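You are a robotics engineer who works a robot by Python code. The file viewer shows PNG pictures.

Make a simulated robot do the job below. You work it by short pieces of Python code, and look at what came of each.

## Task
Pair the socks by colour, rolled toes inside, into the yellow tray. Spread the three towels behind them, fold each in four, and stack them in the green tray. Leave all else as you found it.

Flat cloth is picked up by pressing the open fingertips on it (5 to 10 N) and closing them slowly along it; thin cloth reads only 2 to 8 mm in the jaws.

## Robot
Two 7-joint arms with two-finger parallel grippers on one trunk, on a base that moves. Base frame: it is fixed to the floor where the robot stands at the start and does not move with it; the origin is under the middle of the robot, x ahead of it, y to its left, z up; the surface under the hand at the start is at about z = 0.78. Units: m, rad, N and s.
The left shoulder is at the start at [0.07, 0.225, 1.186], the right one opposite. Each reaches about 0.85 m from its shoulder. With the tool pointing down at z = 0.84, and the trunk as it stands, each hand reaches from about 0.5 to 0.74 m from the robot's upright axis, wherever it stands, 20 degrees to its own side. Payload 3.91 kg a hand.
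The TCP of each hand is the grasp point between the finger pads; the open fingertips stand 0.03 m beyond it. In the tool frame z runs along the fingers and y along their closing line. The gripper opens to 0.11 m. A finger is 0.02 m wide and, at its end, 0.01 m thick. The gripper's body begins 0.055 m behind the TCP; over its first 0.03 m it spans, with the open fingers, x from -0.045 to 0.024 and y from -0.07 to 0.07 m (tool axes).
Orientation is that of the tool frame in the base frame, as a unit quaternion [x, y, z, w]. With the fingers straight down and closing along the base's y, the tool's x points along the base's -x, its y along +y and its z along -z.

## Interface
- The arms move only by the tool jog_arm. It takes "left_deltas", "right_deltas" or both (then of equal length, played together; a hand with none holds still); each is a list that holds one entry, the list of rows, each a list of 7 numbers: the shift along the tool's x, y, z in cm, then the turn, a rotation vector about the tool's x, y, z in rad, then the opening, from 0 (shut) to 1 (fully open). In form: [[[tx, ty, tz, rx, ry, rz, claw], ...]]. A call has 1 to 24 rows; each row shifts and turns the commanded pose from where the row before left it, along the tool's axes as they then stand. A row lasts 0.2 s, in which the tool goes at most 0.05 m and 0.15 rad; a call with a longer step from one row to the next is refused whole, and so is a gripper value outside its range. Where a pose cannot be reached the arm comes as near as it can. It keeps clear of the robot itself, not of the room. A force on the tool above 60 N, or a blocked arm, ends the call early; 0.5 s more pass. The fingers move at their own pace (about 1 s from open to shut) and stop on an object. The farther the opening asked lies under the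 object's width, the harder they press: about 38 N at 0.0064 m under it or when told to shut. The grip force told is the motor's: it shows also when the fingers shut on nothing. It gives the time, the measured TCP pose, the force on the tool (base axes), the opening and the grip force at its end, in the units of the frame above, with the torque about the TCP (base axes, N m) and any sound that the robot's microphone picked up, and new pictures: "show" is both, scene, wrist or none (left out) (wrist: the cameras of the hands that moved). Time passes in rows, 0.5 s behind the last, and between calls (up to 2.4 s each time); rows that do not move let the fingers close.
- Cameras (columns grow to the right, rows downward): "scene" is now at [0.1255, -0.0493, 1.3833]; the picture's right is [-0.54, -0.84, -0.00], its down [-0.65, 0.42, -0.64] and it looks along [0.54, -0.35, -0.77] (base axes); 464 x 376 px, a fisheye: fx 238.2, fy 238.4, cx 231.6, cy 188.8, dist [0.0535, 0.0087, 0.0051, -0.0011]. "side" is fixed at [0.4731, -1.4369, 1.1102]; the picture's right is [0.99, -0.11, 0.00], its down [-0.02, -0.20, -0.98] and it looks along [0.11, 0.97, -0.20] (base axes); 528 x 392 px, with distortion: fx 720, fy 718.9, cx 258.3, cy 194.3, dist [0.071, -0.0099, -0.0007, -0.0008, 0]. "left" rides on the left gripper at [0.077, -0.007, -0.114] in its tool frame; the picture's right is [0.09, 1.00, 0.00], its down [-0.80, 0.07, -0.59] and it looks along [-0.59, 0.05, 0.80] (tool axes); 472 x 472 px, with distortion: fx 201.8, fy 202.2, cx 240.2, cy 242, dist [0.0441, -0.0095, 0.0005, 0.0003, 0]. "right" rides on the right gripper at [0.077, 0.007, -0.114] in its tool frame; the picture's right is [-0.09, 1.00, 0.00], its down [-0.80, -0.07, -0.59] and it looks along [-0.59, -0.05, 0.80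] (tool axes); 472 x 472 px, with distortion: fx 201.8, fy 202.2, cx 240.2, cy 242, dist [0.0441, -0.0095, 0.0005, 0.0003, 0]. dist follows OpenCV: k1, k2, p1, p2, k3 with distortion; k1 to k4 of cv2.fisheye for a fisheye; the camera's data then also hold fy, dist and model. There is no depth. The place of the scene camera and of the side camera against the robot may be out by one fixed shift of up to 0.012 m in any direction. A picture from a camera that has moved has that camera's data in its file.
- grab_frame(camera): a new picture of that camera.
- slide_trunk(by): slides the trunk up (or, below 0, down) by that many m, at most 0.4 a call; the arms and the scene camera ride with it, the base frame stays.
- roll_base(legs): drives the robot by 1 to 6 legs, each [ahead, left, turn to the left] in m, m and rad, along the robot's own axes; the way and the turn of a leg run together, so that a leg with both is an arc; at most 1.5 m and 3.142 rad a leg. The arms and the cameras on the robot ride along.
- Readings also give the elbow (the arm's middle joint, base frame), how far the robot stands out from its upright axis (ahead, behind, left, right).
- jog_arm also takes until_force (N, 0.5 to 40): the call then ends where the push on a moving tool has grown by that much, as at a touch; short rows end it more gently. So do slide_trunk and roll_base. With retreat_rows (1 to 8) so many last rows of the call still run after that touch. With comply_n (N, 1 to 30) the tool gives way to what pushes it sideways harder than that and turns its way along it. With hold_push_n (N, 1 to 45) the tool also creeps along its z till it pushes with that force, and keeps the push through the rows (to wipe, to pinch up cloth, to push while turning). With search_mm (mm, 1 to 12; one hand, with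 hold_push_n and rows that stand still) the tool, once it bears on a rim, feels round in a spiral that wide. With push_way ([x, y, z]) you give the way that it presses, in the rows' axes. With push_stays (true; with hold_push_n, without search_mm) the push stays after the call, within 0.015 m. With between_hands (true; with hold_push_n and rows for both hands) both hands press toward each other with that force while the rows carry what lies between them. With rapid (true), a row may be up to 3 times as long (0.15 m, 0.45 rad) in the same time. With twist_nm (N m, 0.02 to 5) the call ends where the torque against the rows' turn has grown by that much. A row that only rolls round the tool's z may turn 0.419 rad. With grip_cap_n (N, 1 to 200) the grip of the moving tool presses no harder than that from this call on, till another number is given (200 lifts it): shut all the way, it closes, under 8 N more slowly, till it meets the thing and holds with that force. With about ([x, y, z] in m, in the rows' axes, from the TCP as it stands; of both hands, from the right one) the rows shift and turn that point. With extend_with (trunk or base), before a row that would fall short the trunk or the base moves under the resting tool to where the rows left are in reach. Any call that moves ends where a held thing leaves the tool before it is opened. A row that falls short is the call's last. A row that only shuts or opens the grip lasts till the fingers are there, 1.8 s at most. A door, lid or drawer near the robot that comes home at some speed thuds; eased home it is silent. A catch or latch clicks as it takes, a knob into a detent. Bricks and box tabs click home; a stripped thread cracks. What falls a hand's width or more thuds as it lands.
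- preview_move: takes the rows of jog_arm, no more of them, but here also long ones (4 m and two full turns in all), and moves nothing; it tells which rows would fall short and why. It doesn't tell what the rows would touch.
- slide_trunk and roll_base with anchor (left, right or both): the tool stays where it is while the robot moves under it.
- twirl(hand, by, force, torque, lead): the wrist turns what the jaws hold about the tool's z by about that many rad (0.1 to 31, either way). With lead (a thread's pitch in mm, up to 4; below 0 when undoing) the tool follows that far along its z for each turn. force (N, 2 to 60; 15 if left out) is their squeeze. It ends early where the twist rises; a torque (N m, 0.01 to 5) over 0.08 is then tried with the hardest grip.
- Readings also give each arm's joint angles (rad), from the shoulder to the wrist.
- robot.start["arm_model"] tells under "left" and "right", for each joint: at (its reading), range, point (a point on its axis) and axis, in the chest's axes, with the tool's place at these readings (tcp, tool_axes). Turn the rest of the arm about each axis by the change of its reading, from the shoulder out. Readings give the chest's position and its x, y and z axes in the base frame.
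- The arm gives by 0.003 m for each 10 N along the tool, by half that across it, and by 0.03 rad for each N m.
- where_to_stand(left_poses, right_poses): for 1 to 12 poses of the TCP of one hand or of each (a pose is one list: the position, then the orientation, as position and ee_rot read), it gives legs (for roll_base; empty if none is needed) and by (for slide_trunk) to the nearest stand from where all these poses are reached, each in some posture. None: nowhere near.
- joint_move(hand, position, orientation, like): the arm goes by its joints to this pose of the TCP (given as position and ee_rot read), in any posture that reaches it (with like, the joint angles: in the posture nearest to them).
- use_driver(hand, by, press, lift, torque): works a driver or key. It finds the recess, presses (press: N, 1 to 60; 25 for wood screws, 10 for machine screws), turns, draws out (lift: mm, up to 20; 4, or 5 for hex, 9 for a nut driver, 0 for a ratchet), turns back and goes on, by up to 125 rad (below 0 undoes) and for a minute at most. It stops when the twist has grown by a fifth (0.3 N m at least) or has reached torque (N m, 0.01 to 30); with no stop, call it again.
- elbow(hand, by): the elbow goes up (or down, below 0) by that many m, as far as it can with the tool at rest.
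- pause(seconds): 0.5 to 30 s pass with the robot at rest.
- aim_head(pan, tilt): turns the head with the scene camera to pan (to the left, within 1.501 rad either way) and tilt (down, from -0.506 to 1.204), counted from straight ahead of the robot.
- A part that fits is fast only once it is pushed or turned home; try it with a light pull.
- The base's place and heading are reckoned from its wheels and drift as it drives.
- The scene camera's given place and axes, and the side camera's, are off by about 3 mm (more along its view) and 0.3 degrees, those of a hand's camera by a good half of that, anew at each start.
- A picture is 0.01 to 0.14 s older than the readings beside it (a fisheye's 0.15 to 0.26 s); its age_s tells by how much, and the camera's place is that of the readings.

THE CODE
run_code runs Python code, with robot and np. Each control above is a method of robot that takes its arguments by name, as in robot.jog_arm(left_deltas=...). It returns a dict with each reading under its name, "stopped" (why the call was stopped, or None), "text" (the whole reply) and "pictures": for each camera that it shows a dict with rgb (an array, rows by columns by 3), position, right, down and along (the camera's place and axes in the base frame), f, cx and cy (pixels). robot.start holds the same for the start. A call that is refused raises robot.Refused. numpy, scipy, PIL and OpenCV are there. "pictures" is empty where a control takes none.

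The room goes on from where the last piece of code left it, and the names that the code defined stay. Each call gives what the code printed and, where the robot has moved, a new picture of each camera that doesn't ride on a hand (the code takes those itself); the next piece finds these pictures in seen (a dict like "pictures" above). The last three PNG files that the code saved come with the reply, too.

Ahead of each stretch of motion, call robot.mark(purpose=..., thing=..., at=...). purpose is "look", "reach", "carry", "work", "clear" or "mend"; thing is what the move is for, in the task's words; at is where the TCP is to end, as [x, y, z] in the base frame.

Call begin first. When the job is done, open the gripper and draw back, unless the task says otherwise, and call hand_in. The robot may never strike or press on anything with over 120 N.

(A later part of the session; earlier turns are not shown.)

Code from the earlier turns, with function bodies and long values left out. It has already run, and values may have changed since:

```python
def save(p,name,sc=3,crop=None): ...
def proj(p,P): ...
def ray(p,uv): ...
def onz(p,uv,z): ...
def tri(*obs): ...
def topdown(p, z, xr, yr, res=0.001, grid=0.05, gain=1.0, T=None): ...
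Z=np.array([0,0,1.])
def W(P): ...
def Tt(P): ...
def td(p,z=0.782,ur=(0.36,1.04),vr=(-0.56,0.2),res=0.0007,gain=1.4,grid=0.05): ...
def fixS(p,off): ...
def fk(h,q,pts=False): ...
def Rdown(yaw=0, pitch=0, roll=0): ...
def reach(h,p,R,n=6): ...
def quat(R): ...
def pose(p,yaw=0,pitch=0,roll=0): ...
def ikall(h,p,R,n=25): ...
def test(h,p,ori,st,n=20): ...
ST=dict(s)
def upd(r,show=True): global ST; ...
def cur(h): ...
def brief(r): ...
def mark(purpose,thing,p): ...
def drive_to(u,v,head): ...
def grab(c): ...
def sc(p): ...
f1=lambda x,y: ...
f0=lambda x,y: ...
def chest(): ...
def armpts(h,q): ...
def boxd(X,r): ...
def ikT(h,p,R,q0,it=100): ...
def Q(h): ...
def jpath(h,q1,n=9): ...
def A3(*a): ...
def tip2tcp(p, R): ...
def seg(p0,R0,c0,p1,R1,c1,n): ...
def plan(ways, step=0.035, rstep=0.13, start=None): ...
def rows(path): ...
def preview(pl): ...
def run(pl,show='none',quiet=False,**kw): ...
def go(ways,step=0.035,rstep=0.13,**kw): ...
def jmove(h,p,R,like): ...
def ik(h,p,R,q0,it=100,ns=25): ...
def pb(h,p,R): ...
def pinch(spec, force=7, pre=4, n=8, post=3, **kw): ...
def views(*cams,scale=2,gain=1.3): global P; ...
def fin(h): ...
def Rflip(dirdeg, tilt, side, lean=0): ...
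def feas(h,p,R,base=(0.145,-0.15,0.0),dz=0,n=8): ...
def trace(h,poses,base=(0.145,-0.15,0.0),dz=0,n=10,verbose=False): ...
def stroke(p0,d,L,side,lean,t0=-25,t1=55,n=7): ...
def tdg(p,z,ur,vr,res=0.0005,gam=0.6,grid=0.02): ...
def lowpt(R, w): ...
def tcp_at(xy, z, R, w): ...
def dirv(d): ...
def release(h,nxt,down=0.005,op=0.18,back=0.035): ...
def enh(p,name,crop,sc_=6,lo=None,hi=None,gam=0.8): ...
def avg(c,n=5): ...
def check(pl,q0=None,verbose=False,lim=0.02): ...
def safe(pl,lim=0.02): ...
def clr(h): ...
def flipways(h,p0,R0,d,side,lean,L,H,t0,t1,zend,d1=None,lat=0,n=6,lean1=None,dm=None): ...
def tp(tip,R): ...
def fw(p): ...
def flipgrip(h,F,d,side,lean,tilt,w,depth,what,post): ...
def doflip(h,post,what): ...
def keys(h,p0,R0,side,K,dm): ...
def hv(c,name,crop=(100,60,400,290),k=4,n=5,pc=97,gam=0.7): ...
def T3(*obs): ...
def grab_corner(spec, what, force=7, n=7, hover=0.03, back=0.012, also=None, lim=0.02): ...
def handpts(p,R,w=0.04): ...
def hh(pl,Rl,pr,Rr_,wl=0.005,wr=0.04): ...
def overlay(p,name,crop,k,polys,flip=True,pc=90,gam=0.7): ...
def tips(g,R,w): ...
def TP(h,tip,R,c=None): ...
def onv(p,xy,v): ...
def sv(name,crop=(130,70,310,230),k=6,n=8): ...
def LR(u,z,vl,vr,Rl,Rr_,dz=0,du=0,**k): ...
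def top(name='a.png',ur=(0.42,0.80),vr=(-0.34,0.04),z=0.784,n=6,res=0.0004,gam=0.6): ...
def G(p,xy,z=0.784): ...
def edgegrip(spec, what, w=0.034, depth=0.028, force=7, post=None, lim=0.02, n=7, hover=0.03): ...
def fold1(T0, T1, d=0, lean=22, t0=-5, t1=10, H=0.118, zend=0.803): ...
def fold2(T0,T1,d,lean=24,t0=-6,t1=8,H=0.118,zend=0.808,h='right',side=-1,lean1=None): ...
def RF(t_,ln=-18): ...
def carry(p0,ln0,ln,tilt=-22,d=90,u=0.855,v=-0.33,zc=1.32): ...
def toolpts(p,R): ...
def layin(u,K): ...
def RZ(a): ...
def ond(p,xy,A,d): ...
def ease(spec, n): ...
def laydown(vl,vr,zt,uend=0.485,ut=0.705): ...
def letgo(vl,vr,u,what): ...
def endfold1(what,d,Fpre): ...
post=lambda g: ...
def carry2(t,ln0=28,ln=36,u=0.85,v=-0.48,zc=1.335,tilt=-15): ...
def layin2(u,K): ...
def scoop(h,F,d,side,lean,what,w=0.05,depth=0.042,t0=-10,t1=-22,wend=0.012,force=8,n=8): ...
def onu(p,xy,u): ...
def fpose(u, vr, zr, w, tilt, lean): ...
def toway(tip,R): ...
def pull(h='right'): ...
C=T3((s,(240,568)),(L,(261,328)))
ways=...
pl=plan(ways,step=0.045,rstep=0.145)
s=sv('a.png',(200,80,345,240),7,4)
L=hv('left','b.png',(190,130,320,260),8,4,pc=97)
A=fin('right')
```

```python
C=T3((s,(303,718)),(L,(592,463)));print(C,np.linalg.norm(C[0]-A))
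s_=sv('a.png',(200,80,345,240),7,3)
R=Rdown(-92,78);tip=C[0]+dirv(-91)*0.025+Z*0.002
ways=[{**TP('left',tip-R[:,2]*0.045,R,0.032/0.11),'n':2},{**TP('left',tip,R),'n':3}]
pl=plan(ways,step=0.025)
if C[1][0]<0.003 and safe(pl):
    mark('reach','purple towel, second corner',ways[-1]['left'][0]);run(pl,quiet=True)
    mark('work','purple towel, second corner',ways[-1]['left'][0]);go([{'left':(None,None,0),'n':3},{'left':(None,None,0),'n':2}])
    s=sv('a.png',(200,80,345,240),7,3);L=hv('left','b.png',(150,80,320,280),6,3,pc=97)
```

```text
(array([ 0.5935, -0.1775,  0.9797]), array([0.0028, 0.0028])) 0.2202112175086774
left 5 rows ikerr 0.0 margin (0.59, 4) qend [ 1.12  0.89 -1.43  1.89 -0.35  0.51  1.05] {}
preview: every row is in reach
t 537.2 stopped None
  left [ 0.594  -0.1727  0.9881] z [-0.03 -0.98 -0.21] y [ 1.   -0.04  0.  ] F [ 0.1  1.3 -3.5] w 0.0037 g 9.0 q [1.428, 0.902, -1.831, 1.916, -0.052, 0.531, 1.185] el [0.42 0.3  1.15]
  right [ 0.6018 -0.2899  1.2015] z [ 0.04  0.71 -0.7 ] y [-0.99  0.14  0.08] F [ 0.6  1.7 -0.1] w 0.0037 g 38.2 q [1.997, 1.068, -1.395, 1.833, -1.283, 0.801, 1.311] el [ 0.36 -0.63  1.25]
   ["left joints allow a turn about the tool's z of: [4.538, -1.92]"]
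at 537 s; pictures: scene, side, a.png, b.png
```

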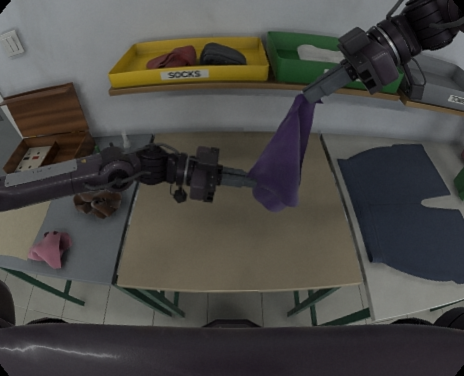

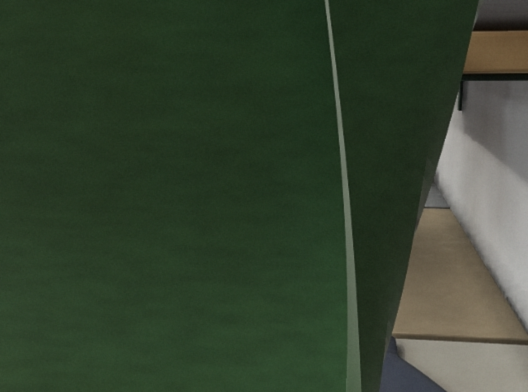

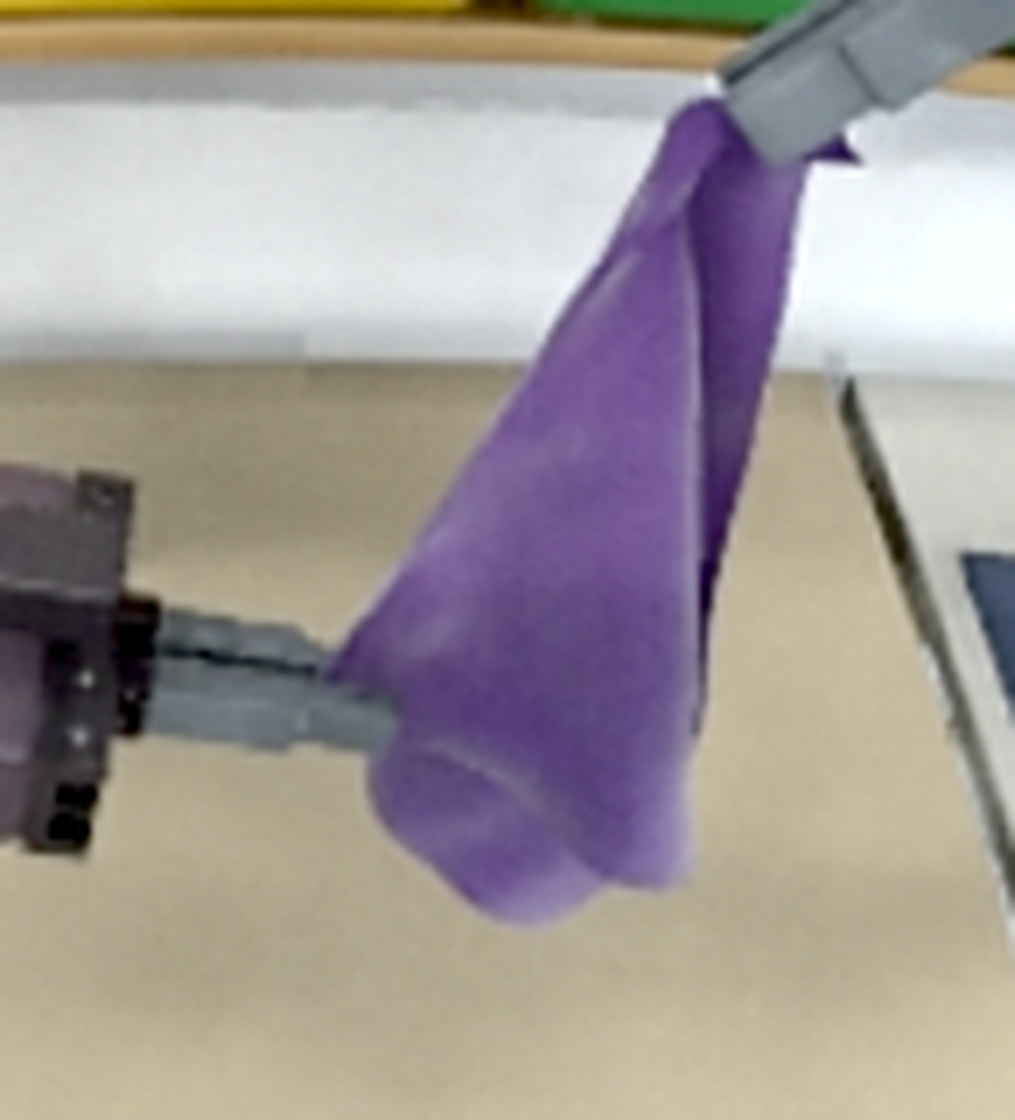

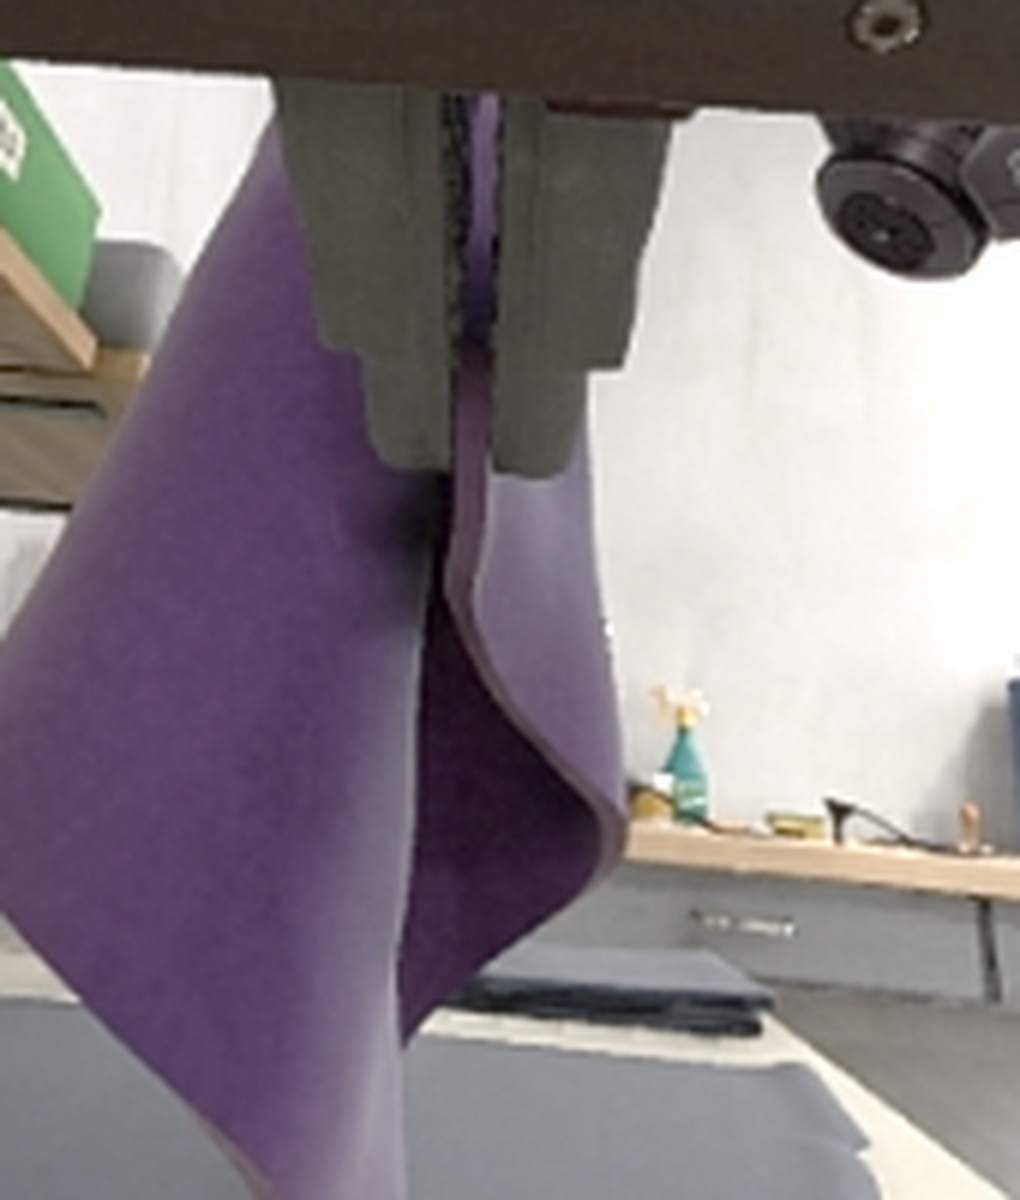

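```python
ways=[{**TP('right',(0.61,-0.27,1.172),Rdown(72,45,4)),**TP('left',(0.596,-0.185,0.992),Rdown(-90,68)),'n':3},
      {**TP('right',(0.625,-0.275,1.14),Rdown(59,44,2)),**TP('left',(0.615,-0.12,1.03),Rdown(-88,48)),'n':5},
      {**TP('right',(0.645,-0.278,1.10),Rdown(46,44)),**TP('left',(0.645,-0.083,1.085),Rflip(0,-15,-1,28)),'n':5},
      {**TP('right',(0.655,-0.279,1.09),Rdown(42,45)),**TP('left',(0.655,-0.076,1.088),Rflip(0,-22,-1,25)),'n':3}]
pl=plan(ways,step=0.03)
print([round(float(np.linalg.norm(a[0]+0.03*a[1][:,2]-b[0]-0.03*b[1][:,2])),3) for a,b in zip(pl['left'],pl['right'])])
if safe(pl):
    mark('work','purple towel, spread',ways[-1]['right'][0]);run(pl)
```

```text
[0.21, 0.206, 0.203, 0.2, 0.194, 0.19, 0.188, 0.188, 0.19, 0.187, 0.185, 0.187, 0.19, 0.196, 0.198, 0.2, 0.203]
left 16 rows ikerr 0.0 margin (0.41, 5) qend [ 2.18  0.83 -1.8   1.98 -1.04  0.29  1.23] {}
right 16 rows ikerr 0.0001 margin (0.29, 5) qend [ 1.88  1.2  -1.49  2.19 -1.05  0.07  1.94] {}
preview: every row is in reach
t 540.9 stopped None
  left [ 0.6449 -0.0638  1.1133] z [ 0.33 -0.43 -0.84] y [ 0.93 -0.    0.37] F [-1.9  2.  -0.7] w 0.0034 g 8.7 q [2.239, 0.838, -1.854, 2.0, -1.014, 0.311, 1.241] el [0.39 0.29 1.31]
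  right [ 0.6397 -0.2931  1.1109] z [ 0.53  0.47 -0.71] y [-0.67  0.75 -0.  ] F [-2.6  3.1  0.6] w 0.0037 g 37.6 q [1.857, 1.189, -1.442, 2.192, -1.079, 0.058, 1.953] el [ 0.34 -0.64  1.22]
   ["left joints allow a turn about the tool's z of: [4.363, -1.745]", "right joints allow a turn about the tool's z of: [1.047, -4.887]"]
at 541 s; pictures: scene, side
```

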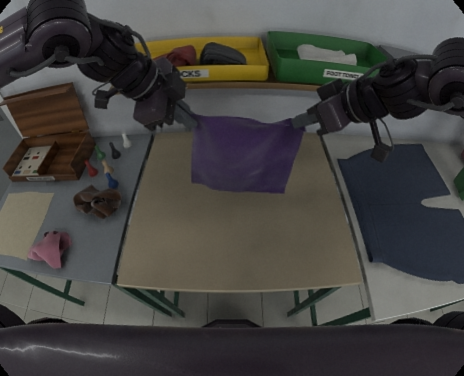

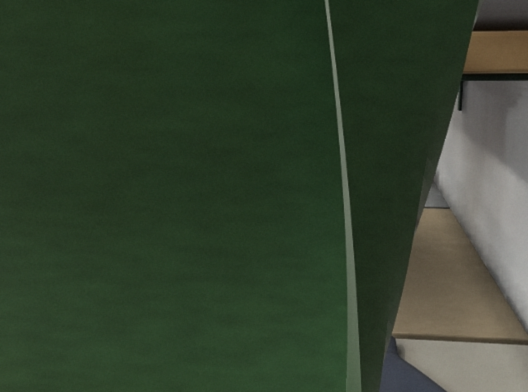

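```python
s=sv('a.png',(150,90,330,240),6,4);Rr=hv('right','b.png',(60,0,420,290),3,3);L=hv('left','c.png',(60,0,420,290),3,3)
```

```text
at 542 s; pictures: a.png, b.png, c.png
```

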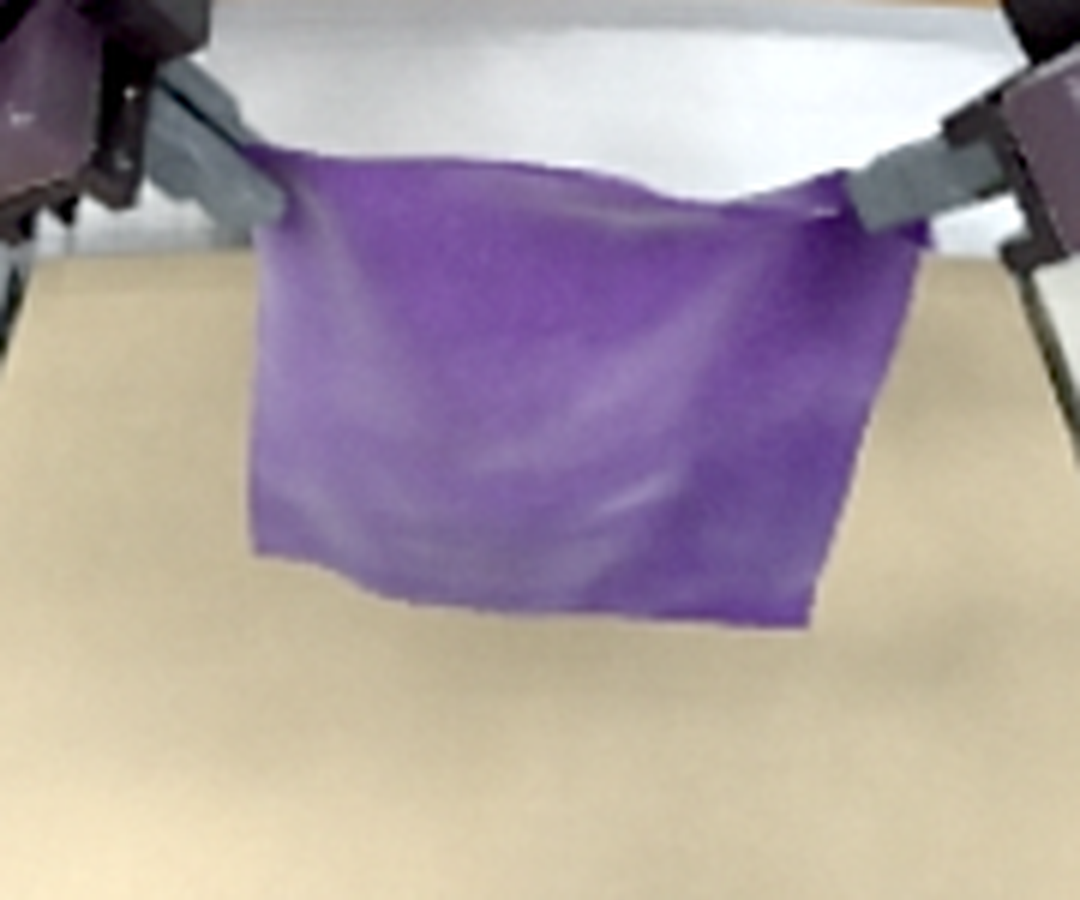

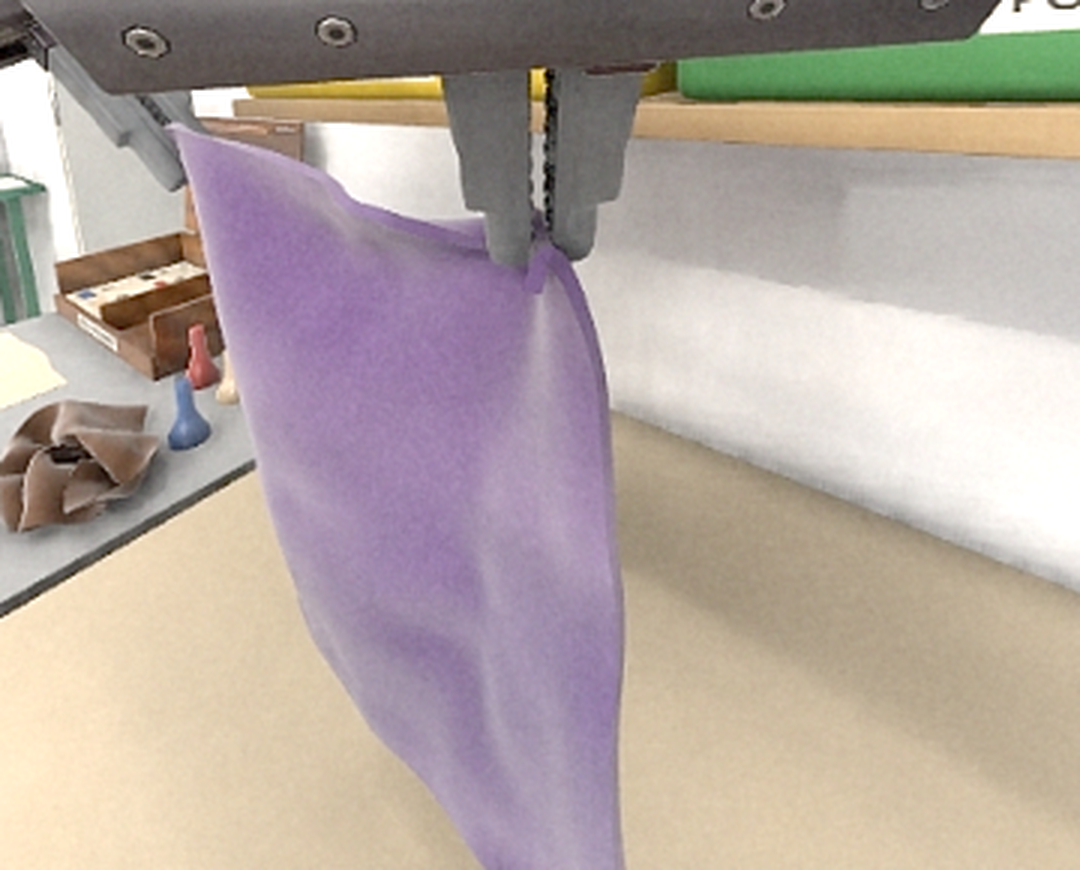

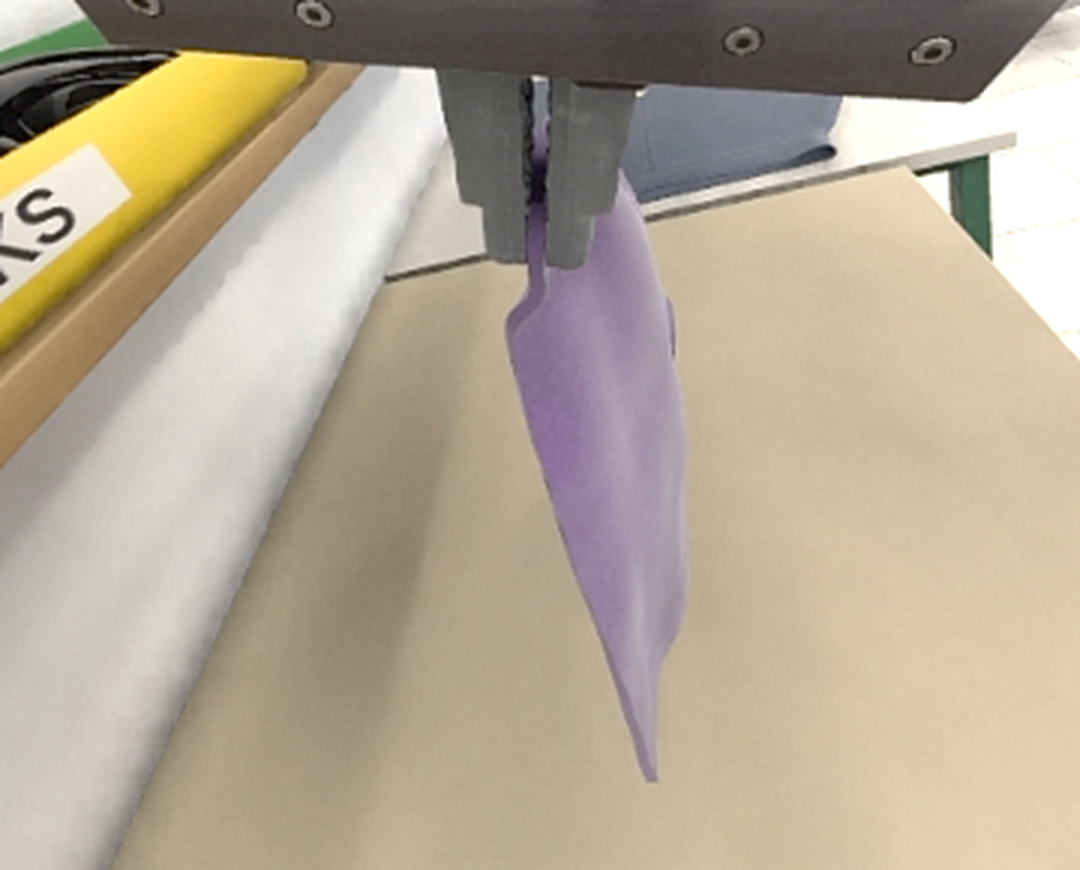

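```python
BL=T3((s,(252,553)),(L,(652,780)));print(BL,onu(s,(808,628),0.64),onu(s,(808,628),0.655))
hang=1.089-BL[0][2];print(hang)
def laydownM(vl,vr,zt,uend=0.485,ut=0.705):
    Rr_=Rdown(28,54);Rl=Rflip(0,-48,-1,22)
    return [LR(ut-0.02,zt+0.04,vl,vr,Rflip(0,-38,-1,24),Rdown(34,50),n=3),LR(ut+0.002,zt+0.014,vl,vr,Rl,Rr_,n=3),LR(ut,zt+0.005,vl,vr,Rl,Rr_,n=1),
      LR(ut-0.035,zt-0.018,vl,vr,Rl,Rr_,n=2),LR((ut+uend)/2-0.005,(zt+0.795)/2,vl,vr,Rflip(0,-40,-1,22),Rdown(36,44),n=6),LR(uend+0.02,0.815,vl+0.001,vr,Rflip(0,-30,-1,25),Rdown(42,33),n=6),
      LR(uend-0.004,0.799,vl+0.001,vr,Rflip(0,-25,-1,26),Rdown(46,29),dz=-0.003,du=0.004,n=3)]
ways=laydownM(-0.073,-0.279,0.78+hang)
pl=plan(ways,step=0.025)
if 0.2<hang<0.28 and safe(pl):
    mark('work','purple towel, spread',ways[-1]['right'][0])
    run(pl);top(ur=(0.42,0.80),vr=(-0.36,0.02),gam=0.7);Rr=hv('right','b.png',(0,40,472,290),2.5,3);L=hv('left','c.png',(0,40,472,290),2.5,3)
```

```text
(array([ 0.6859, -0.0425,  0.8619]), array([0., 0.])) [ 0.64   -0.2951  0.865 ] [ 0.655  -0.3008  0.8442]
0.22709999999999997
left 24 rows ikerr 0.0 margin (0.11, 4) qend [ 0.44  1.14 -1.13  2.4  -0.61 -0.7   0.43] {'shelf': 0.045}
right 24 rows ikerr 0.0 margin (0.09, 4) qend [ 0.36  1.26 -0.93  2.4  -0.8  -0.6   1.39] {}
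preview: every row is in reach
t 547.3 stopped None
  left [ 0.4705 -0.0596  0.8226] z [ 0.38 -0.43 -0.82] y [0.91 0.01 0.42] F [-1.3  1.2 -0.9] w 0.0034 g 8.3 q [1.361, 1.11, -2.122, 2.412, -0.326, -0.665, 0.618] el [0.36 0.34 1.14]
  right [ 0.4752 -0.2895  0.8223] z [ 0.34  0.35 -0.87] y [-0.72  0.69 -0.  ] F [-1.   1.7  2.8] w 0.0037 g 37.8 q [1.258, 1.278, -1.897, 2.416, -0.599, -0.569, 1.497] el [ 0.31 -0.65  1.14]
   ["left joints allow a turn about the tool's z of: [3.665, -2.443]", "right joints allow a turn about the tool's z of: [1.396, -4.538]"]
at 547 s; pictures: scene, side, a.png, b.png, c.png
```

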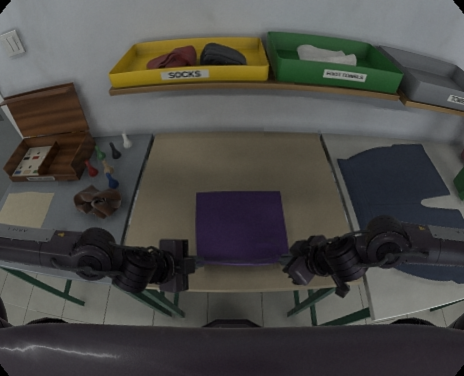

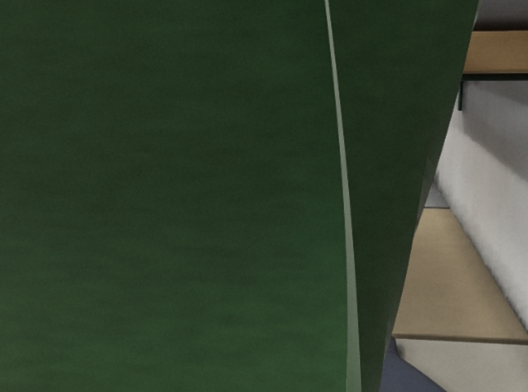

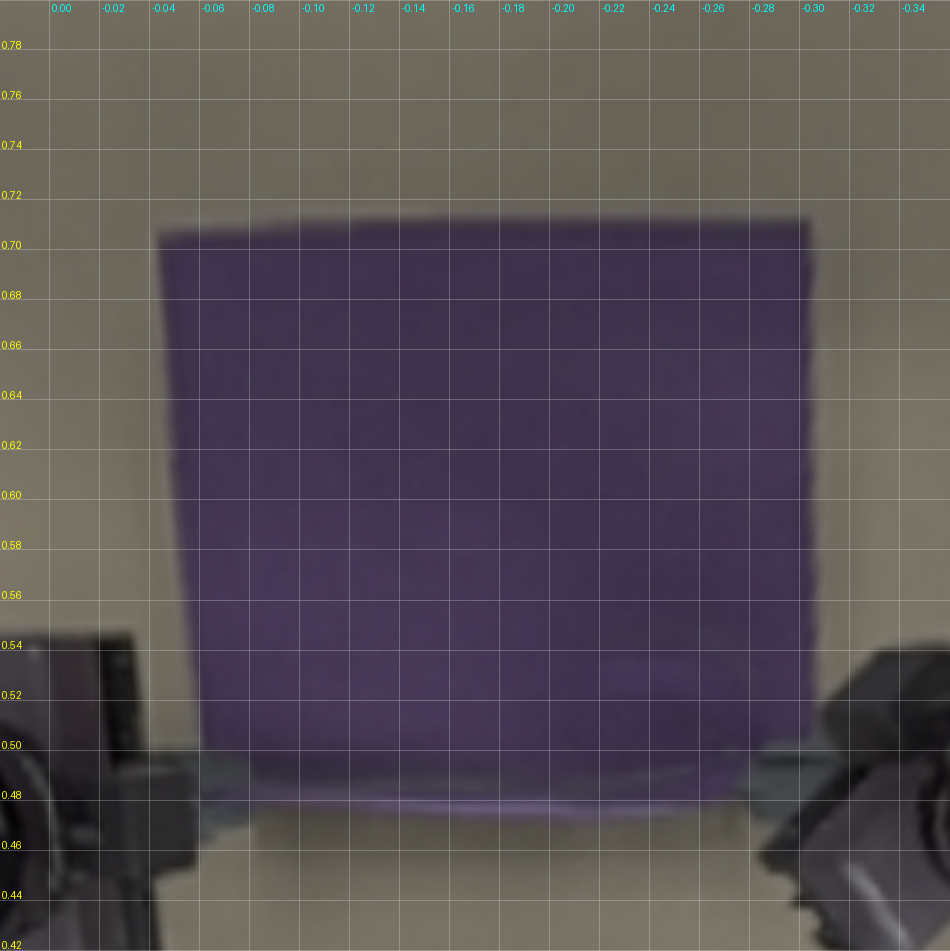

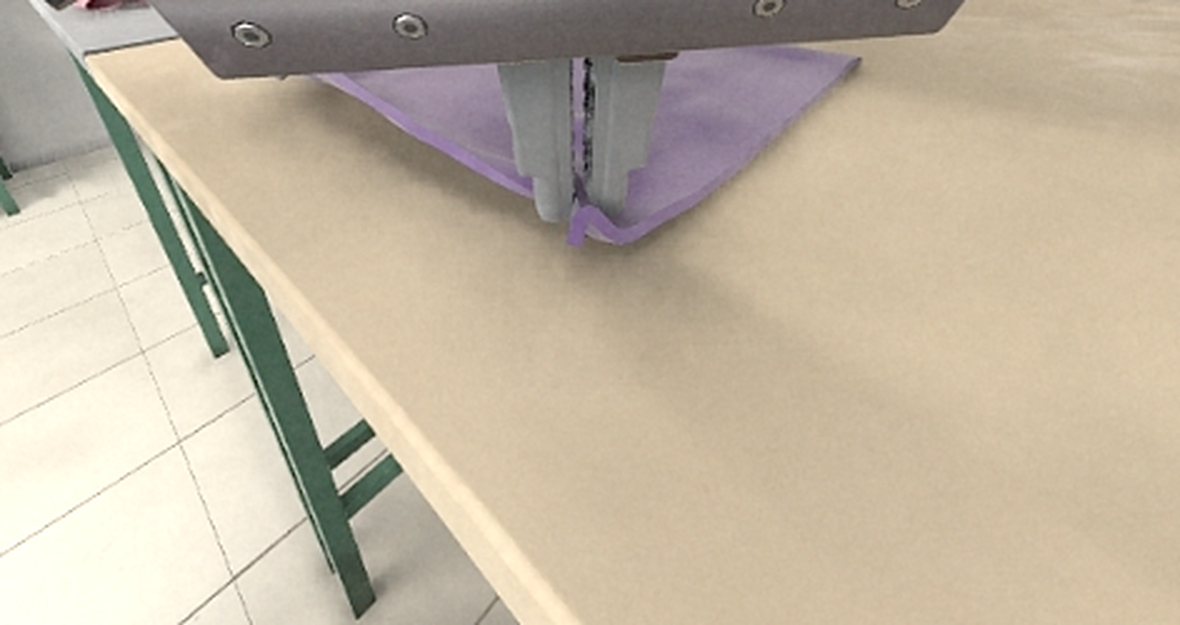

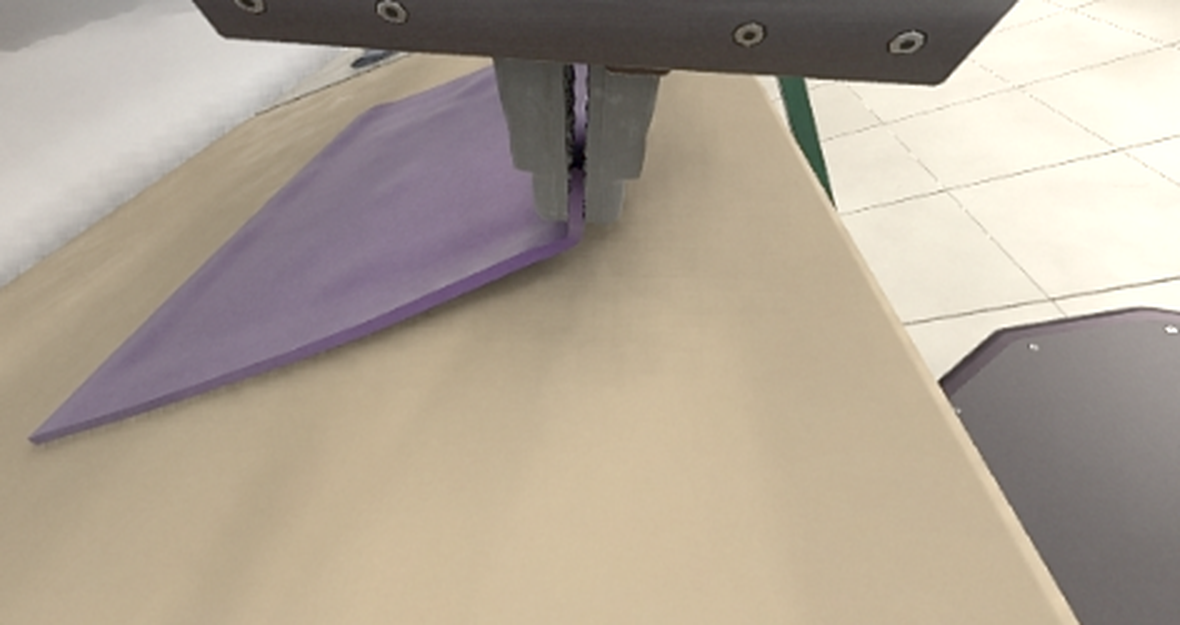

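```python
def letgoM(vl,vr,u,what):
    pl_,Rl=cur('left');pr_,Rr_=cur('right');w=0.034/0.11
    ways=[{'right':(pr_-Z*0.004,Rr_,0.03/0.11),'left':(pl_,Rl,0.028/0.11),'n':3},{'right':(None,None,None),'n':1},
      {'right':(pr_+Z*0.02,Rr_,w),'left':(pl_+A3(-0.008,0.004,0.025),Rl,w),'n':2},
      {**TP('left',(u,vl,0.832),Rflip(1,-4,-1,30)),**TP('right',(u+0.004,vr,0.832),Rflip(1,-4,1,30))}]
    pl=plan(ways,step=0.025)
    if safe(pl): mark('clear',what,ways[-1]['right'][0]);run(pl);return True
if letgoM(-0.070,-0.287,0.468,'purple towel, spread'):
    top(ur=(0.40,0.76),vr=(-0.36,0.02),gam=0.7);Rr=hv('right','b.png',(0,0,472,290),2.5,3);L=hv('left','c.png',(0,0,472,290),2.5,3)
```

```text
left 13 rows ikerr 0.0001 margin (0.04, 4) qend [ 0.89  1.11 -1.24  2.33 -1.04 -0.23  1.  ] {}
right 13 rows ikerr 0.0 margin (0.07, 4) qend [ 0.73  1.33 -1.07  2.32 -1.01 -0.05  0.79] {}
preview: every row is in reach
t 550.4 stopped None
  left [ 0.4662 -0.0545  0.858 ] z [ 0.07 -0.5  -0.86] y [1.   0.02 0.07] F [-1.9  1.6 -1.5] w 0.0335 g 0.2 q [1.529, 1.117, -1.96, 2.363, -0.756, -0.159, 1.077] el [0.36 0.34 1.17]
  right [ 0.4715 -0.3018  0.8574] z [ 0.06  0.51 -0.86] y [-1.   -0.01 -0.07] F [ 1.   1.4 -1.3] w 0.0335 g 0.0 q [1.422, 1.351, -1.831, 2.337, -0.834, -0.017, 0.834] el [ 0.3  -0.66  1.17]
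   ["left joints allow a turn about the tool's z of: [4.189, -1.92]", "right joints allow a turn about the tool's z of: [2.094, -3.84]"]
at 550 s; pictures: scene, side, a.png, b.png, c.png
```

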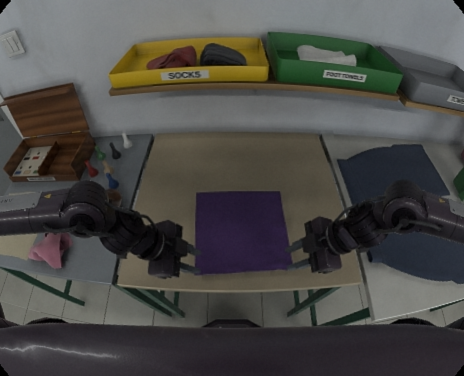

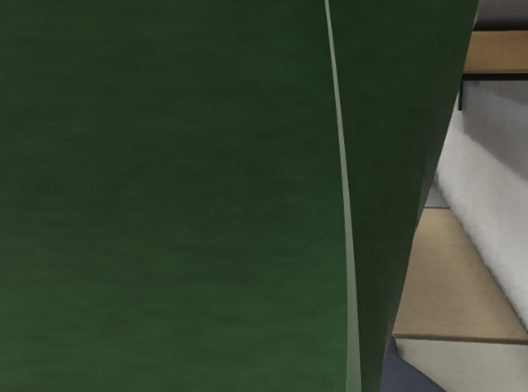

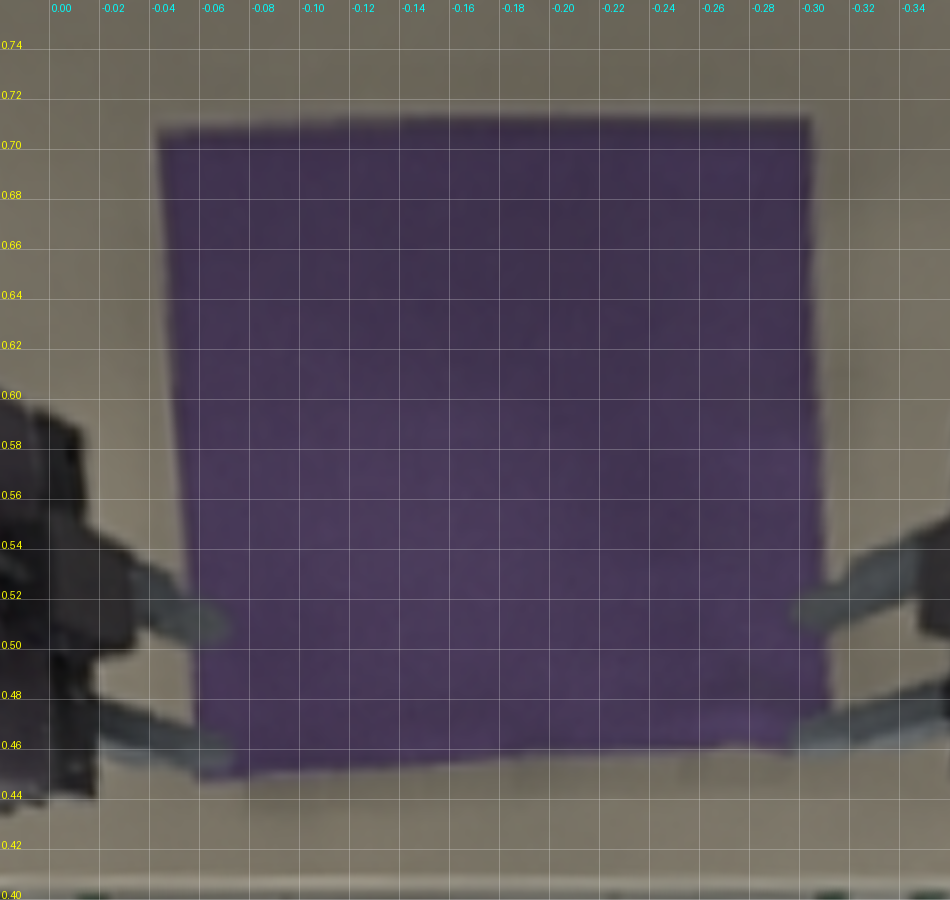

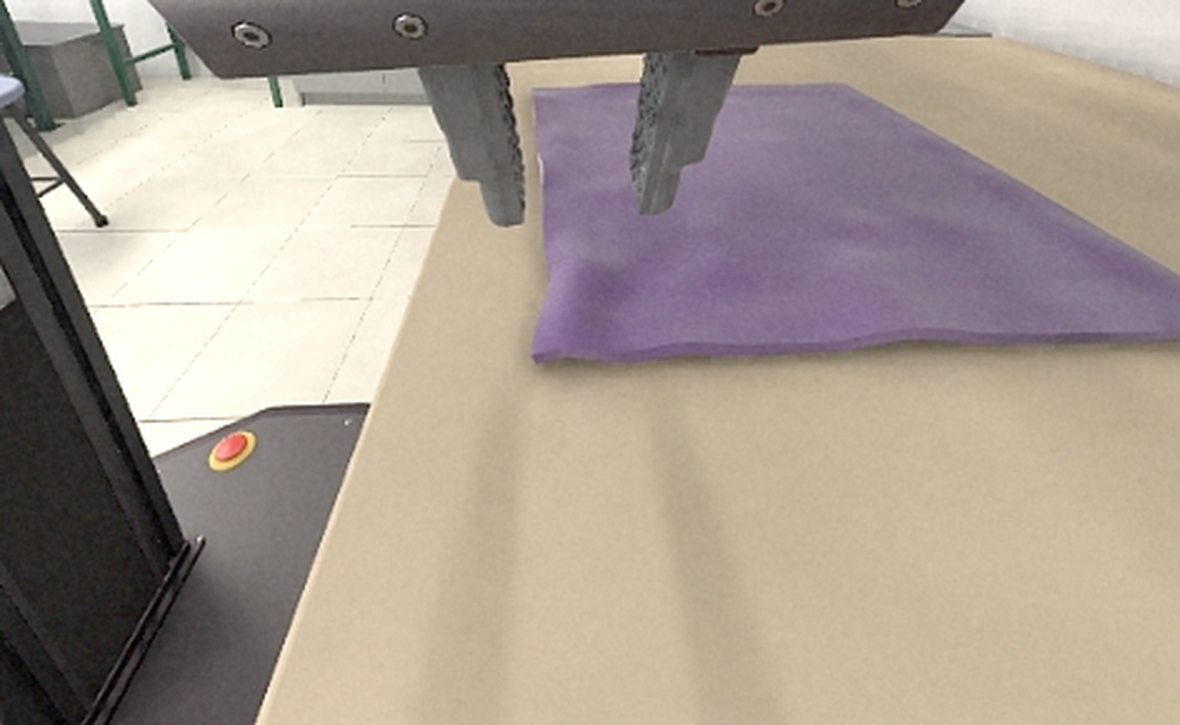

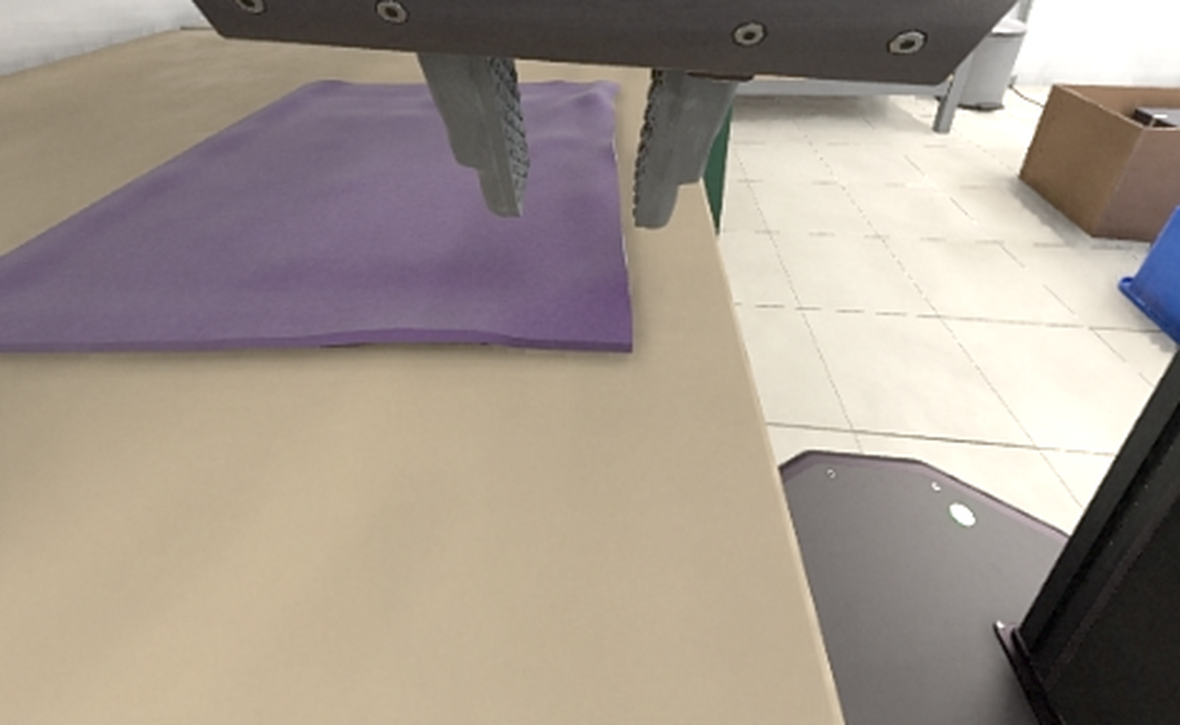

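```python
NL=G(L,(633,343));NR=G(Rr,(533,353));print(NL,NR)
post=lambda g: fold1({'left':A3(0.475,-0.075,0),'right':A3(0.485,-0.295,0)},{'left':A3(0.67,-0.06,0),'right':A3(0.675,-0.288,0)},d=2,lean=30,t1=0)
if edgegrip({'left':((NL[0]+0.001,NL[1]-0.016),2,-1,30,-4),'right':((NR[0]+0.0005,NR[1]+0.016),2,1,30,-4)},'purple towel, first fold',post=post,hover=0.022):
    T0={h:fin(h) for h in('left','right')};print(T0)
    T1={'left':A3(0.667,T0['left'][1]+0.012,0),'right':A3(0.672,T0['right'][1]+0.009,0)}
    FW=fold1(T0,T1,d=2,lean=30,t1=0)
    if min(ST['left_gripper_width'],ST['right_gripper_width'])>0.002: go(FW[:2],step=0.025)
    Rr=hv('right','b.png',(0,40,420,290),3,3);L=hv('left','c.png',(60,40,472,290),3,3);top(ur=(0.40,0.76),vr=(-0.36,0.02),gam=0.7)
```

```text
[ 0.4495 -0.0563  0.784 ] [ 0.4586 -0.3058  0.784 ]
left 23 rows ikerr 0.0001 margin (0.18, 4) qend [ 1.42  0.71 -1.76  1.52 -0.89  0.25  0.86] {}
right 23 rows ikerr 0.0 margin (0.21, 4) qend [ 1.46  0.79 -1.81  1.45 -0.92  0.38  0.69] {'shelf': 0.041}
preview: every row is in reach
t 555.2 stopped None
  left [ 0.4704 -0.0652  0.8128] z [ 0.08 -0.5  -0.86] y [1.   0.03 0.08] F [-3.6  2.7  6.6] w 0.005 g 10.9 q [1.429, 1.031, -2.025, 2.258, -0.618, -0.23, 0.991] el [0.38 0.33 1.15]
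  right [ 0.48   -0.2951  0.8134] z [ 0.03  0.5  -0.86] y [-1.   -0.04 -0.06] F [-2.2  1.3  4.7] w 0.0037 g 37.2 q [1.33, 1.243, -1.866, 2.211, -0.752, -0.045, 0.752] el [ 0.33 -0.65  1.15]
   ["left joints allow a turn about the tool's z of: [4.014, -2.094]", "right joints allow a turn about the tool's z of: [2.269, -3.84]"]
{'left': array([ 0.47284665, -0.0802907 ,  0.78698443]), 'right': array([ 0.48094654, -0.28000769,  0.78748892])}
t 557.2 stopped None
  left [ 0.5047 -0.0633  0.8788] z [ 0.08 -0.5  -0.86] y [1.   0.04 0.07] F [0.2 2.  0.2] w 0.0047 g 10.0 q [1.58, 1.047, -1.888, 2.285, -0.813, -0.073, 1.161] el [0.38 0.33 1.18]
  right [ 0.5121 -0.2939  0.8784] z [ 0.05  0.5  -0.86] y [-1.   -0.03 -0.07] F [-0.3  1.7  0. ] w 0.0037 g 37.7 q [1.457, 1.25, -1.735, 2.241, -0.916, 0.068, 0.89] el [ 0.33 -0.65  1.17]
   ["left joints allow a turn about the tool's z of: [4.189, -1.745]", "right joints allow a turn about the tool's z of: [2.094, -3.84]"]
at 557 s; pictures: scene, side, b.png, c.png, a.png
```

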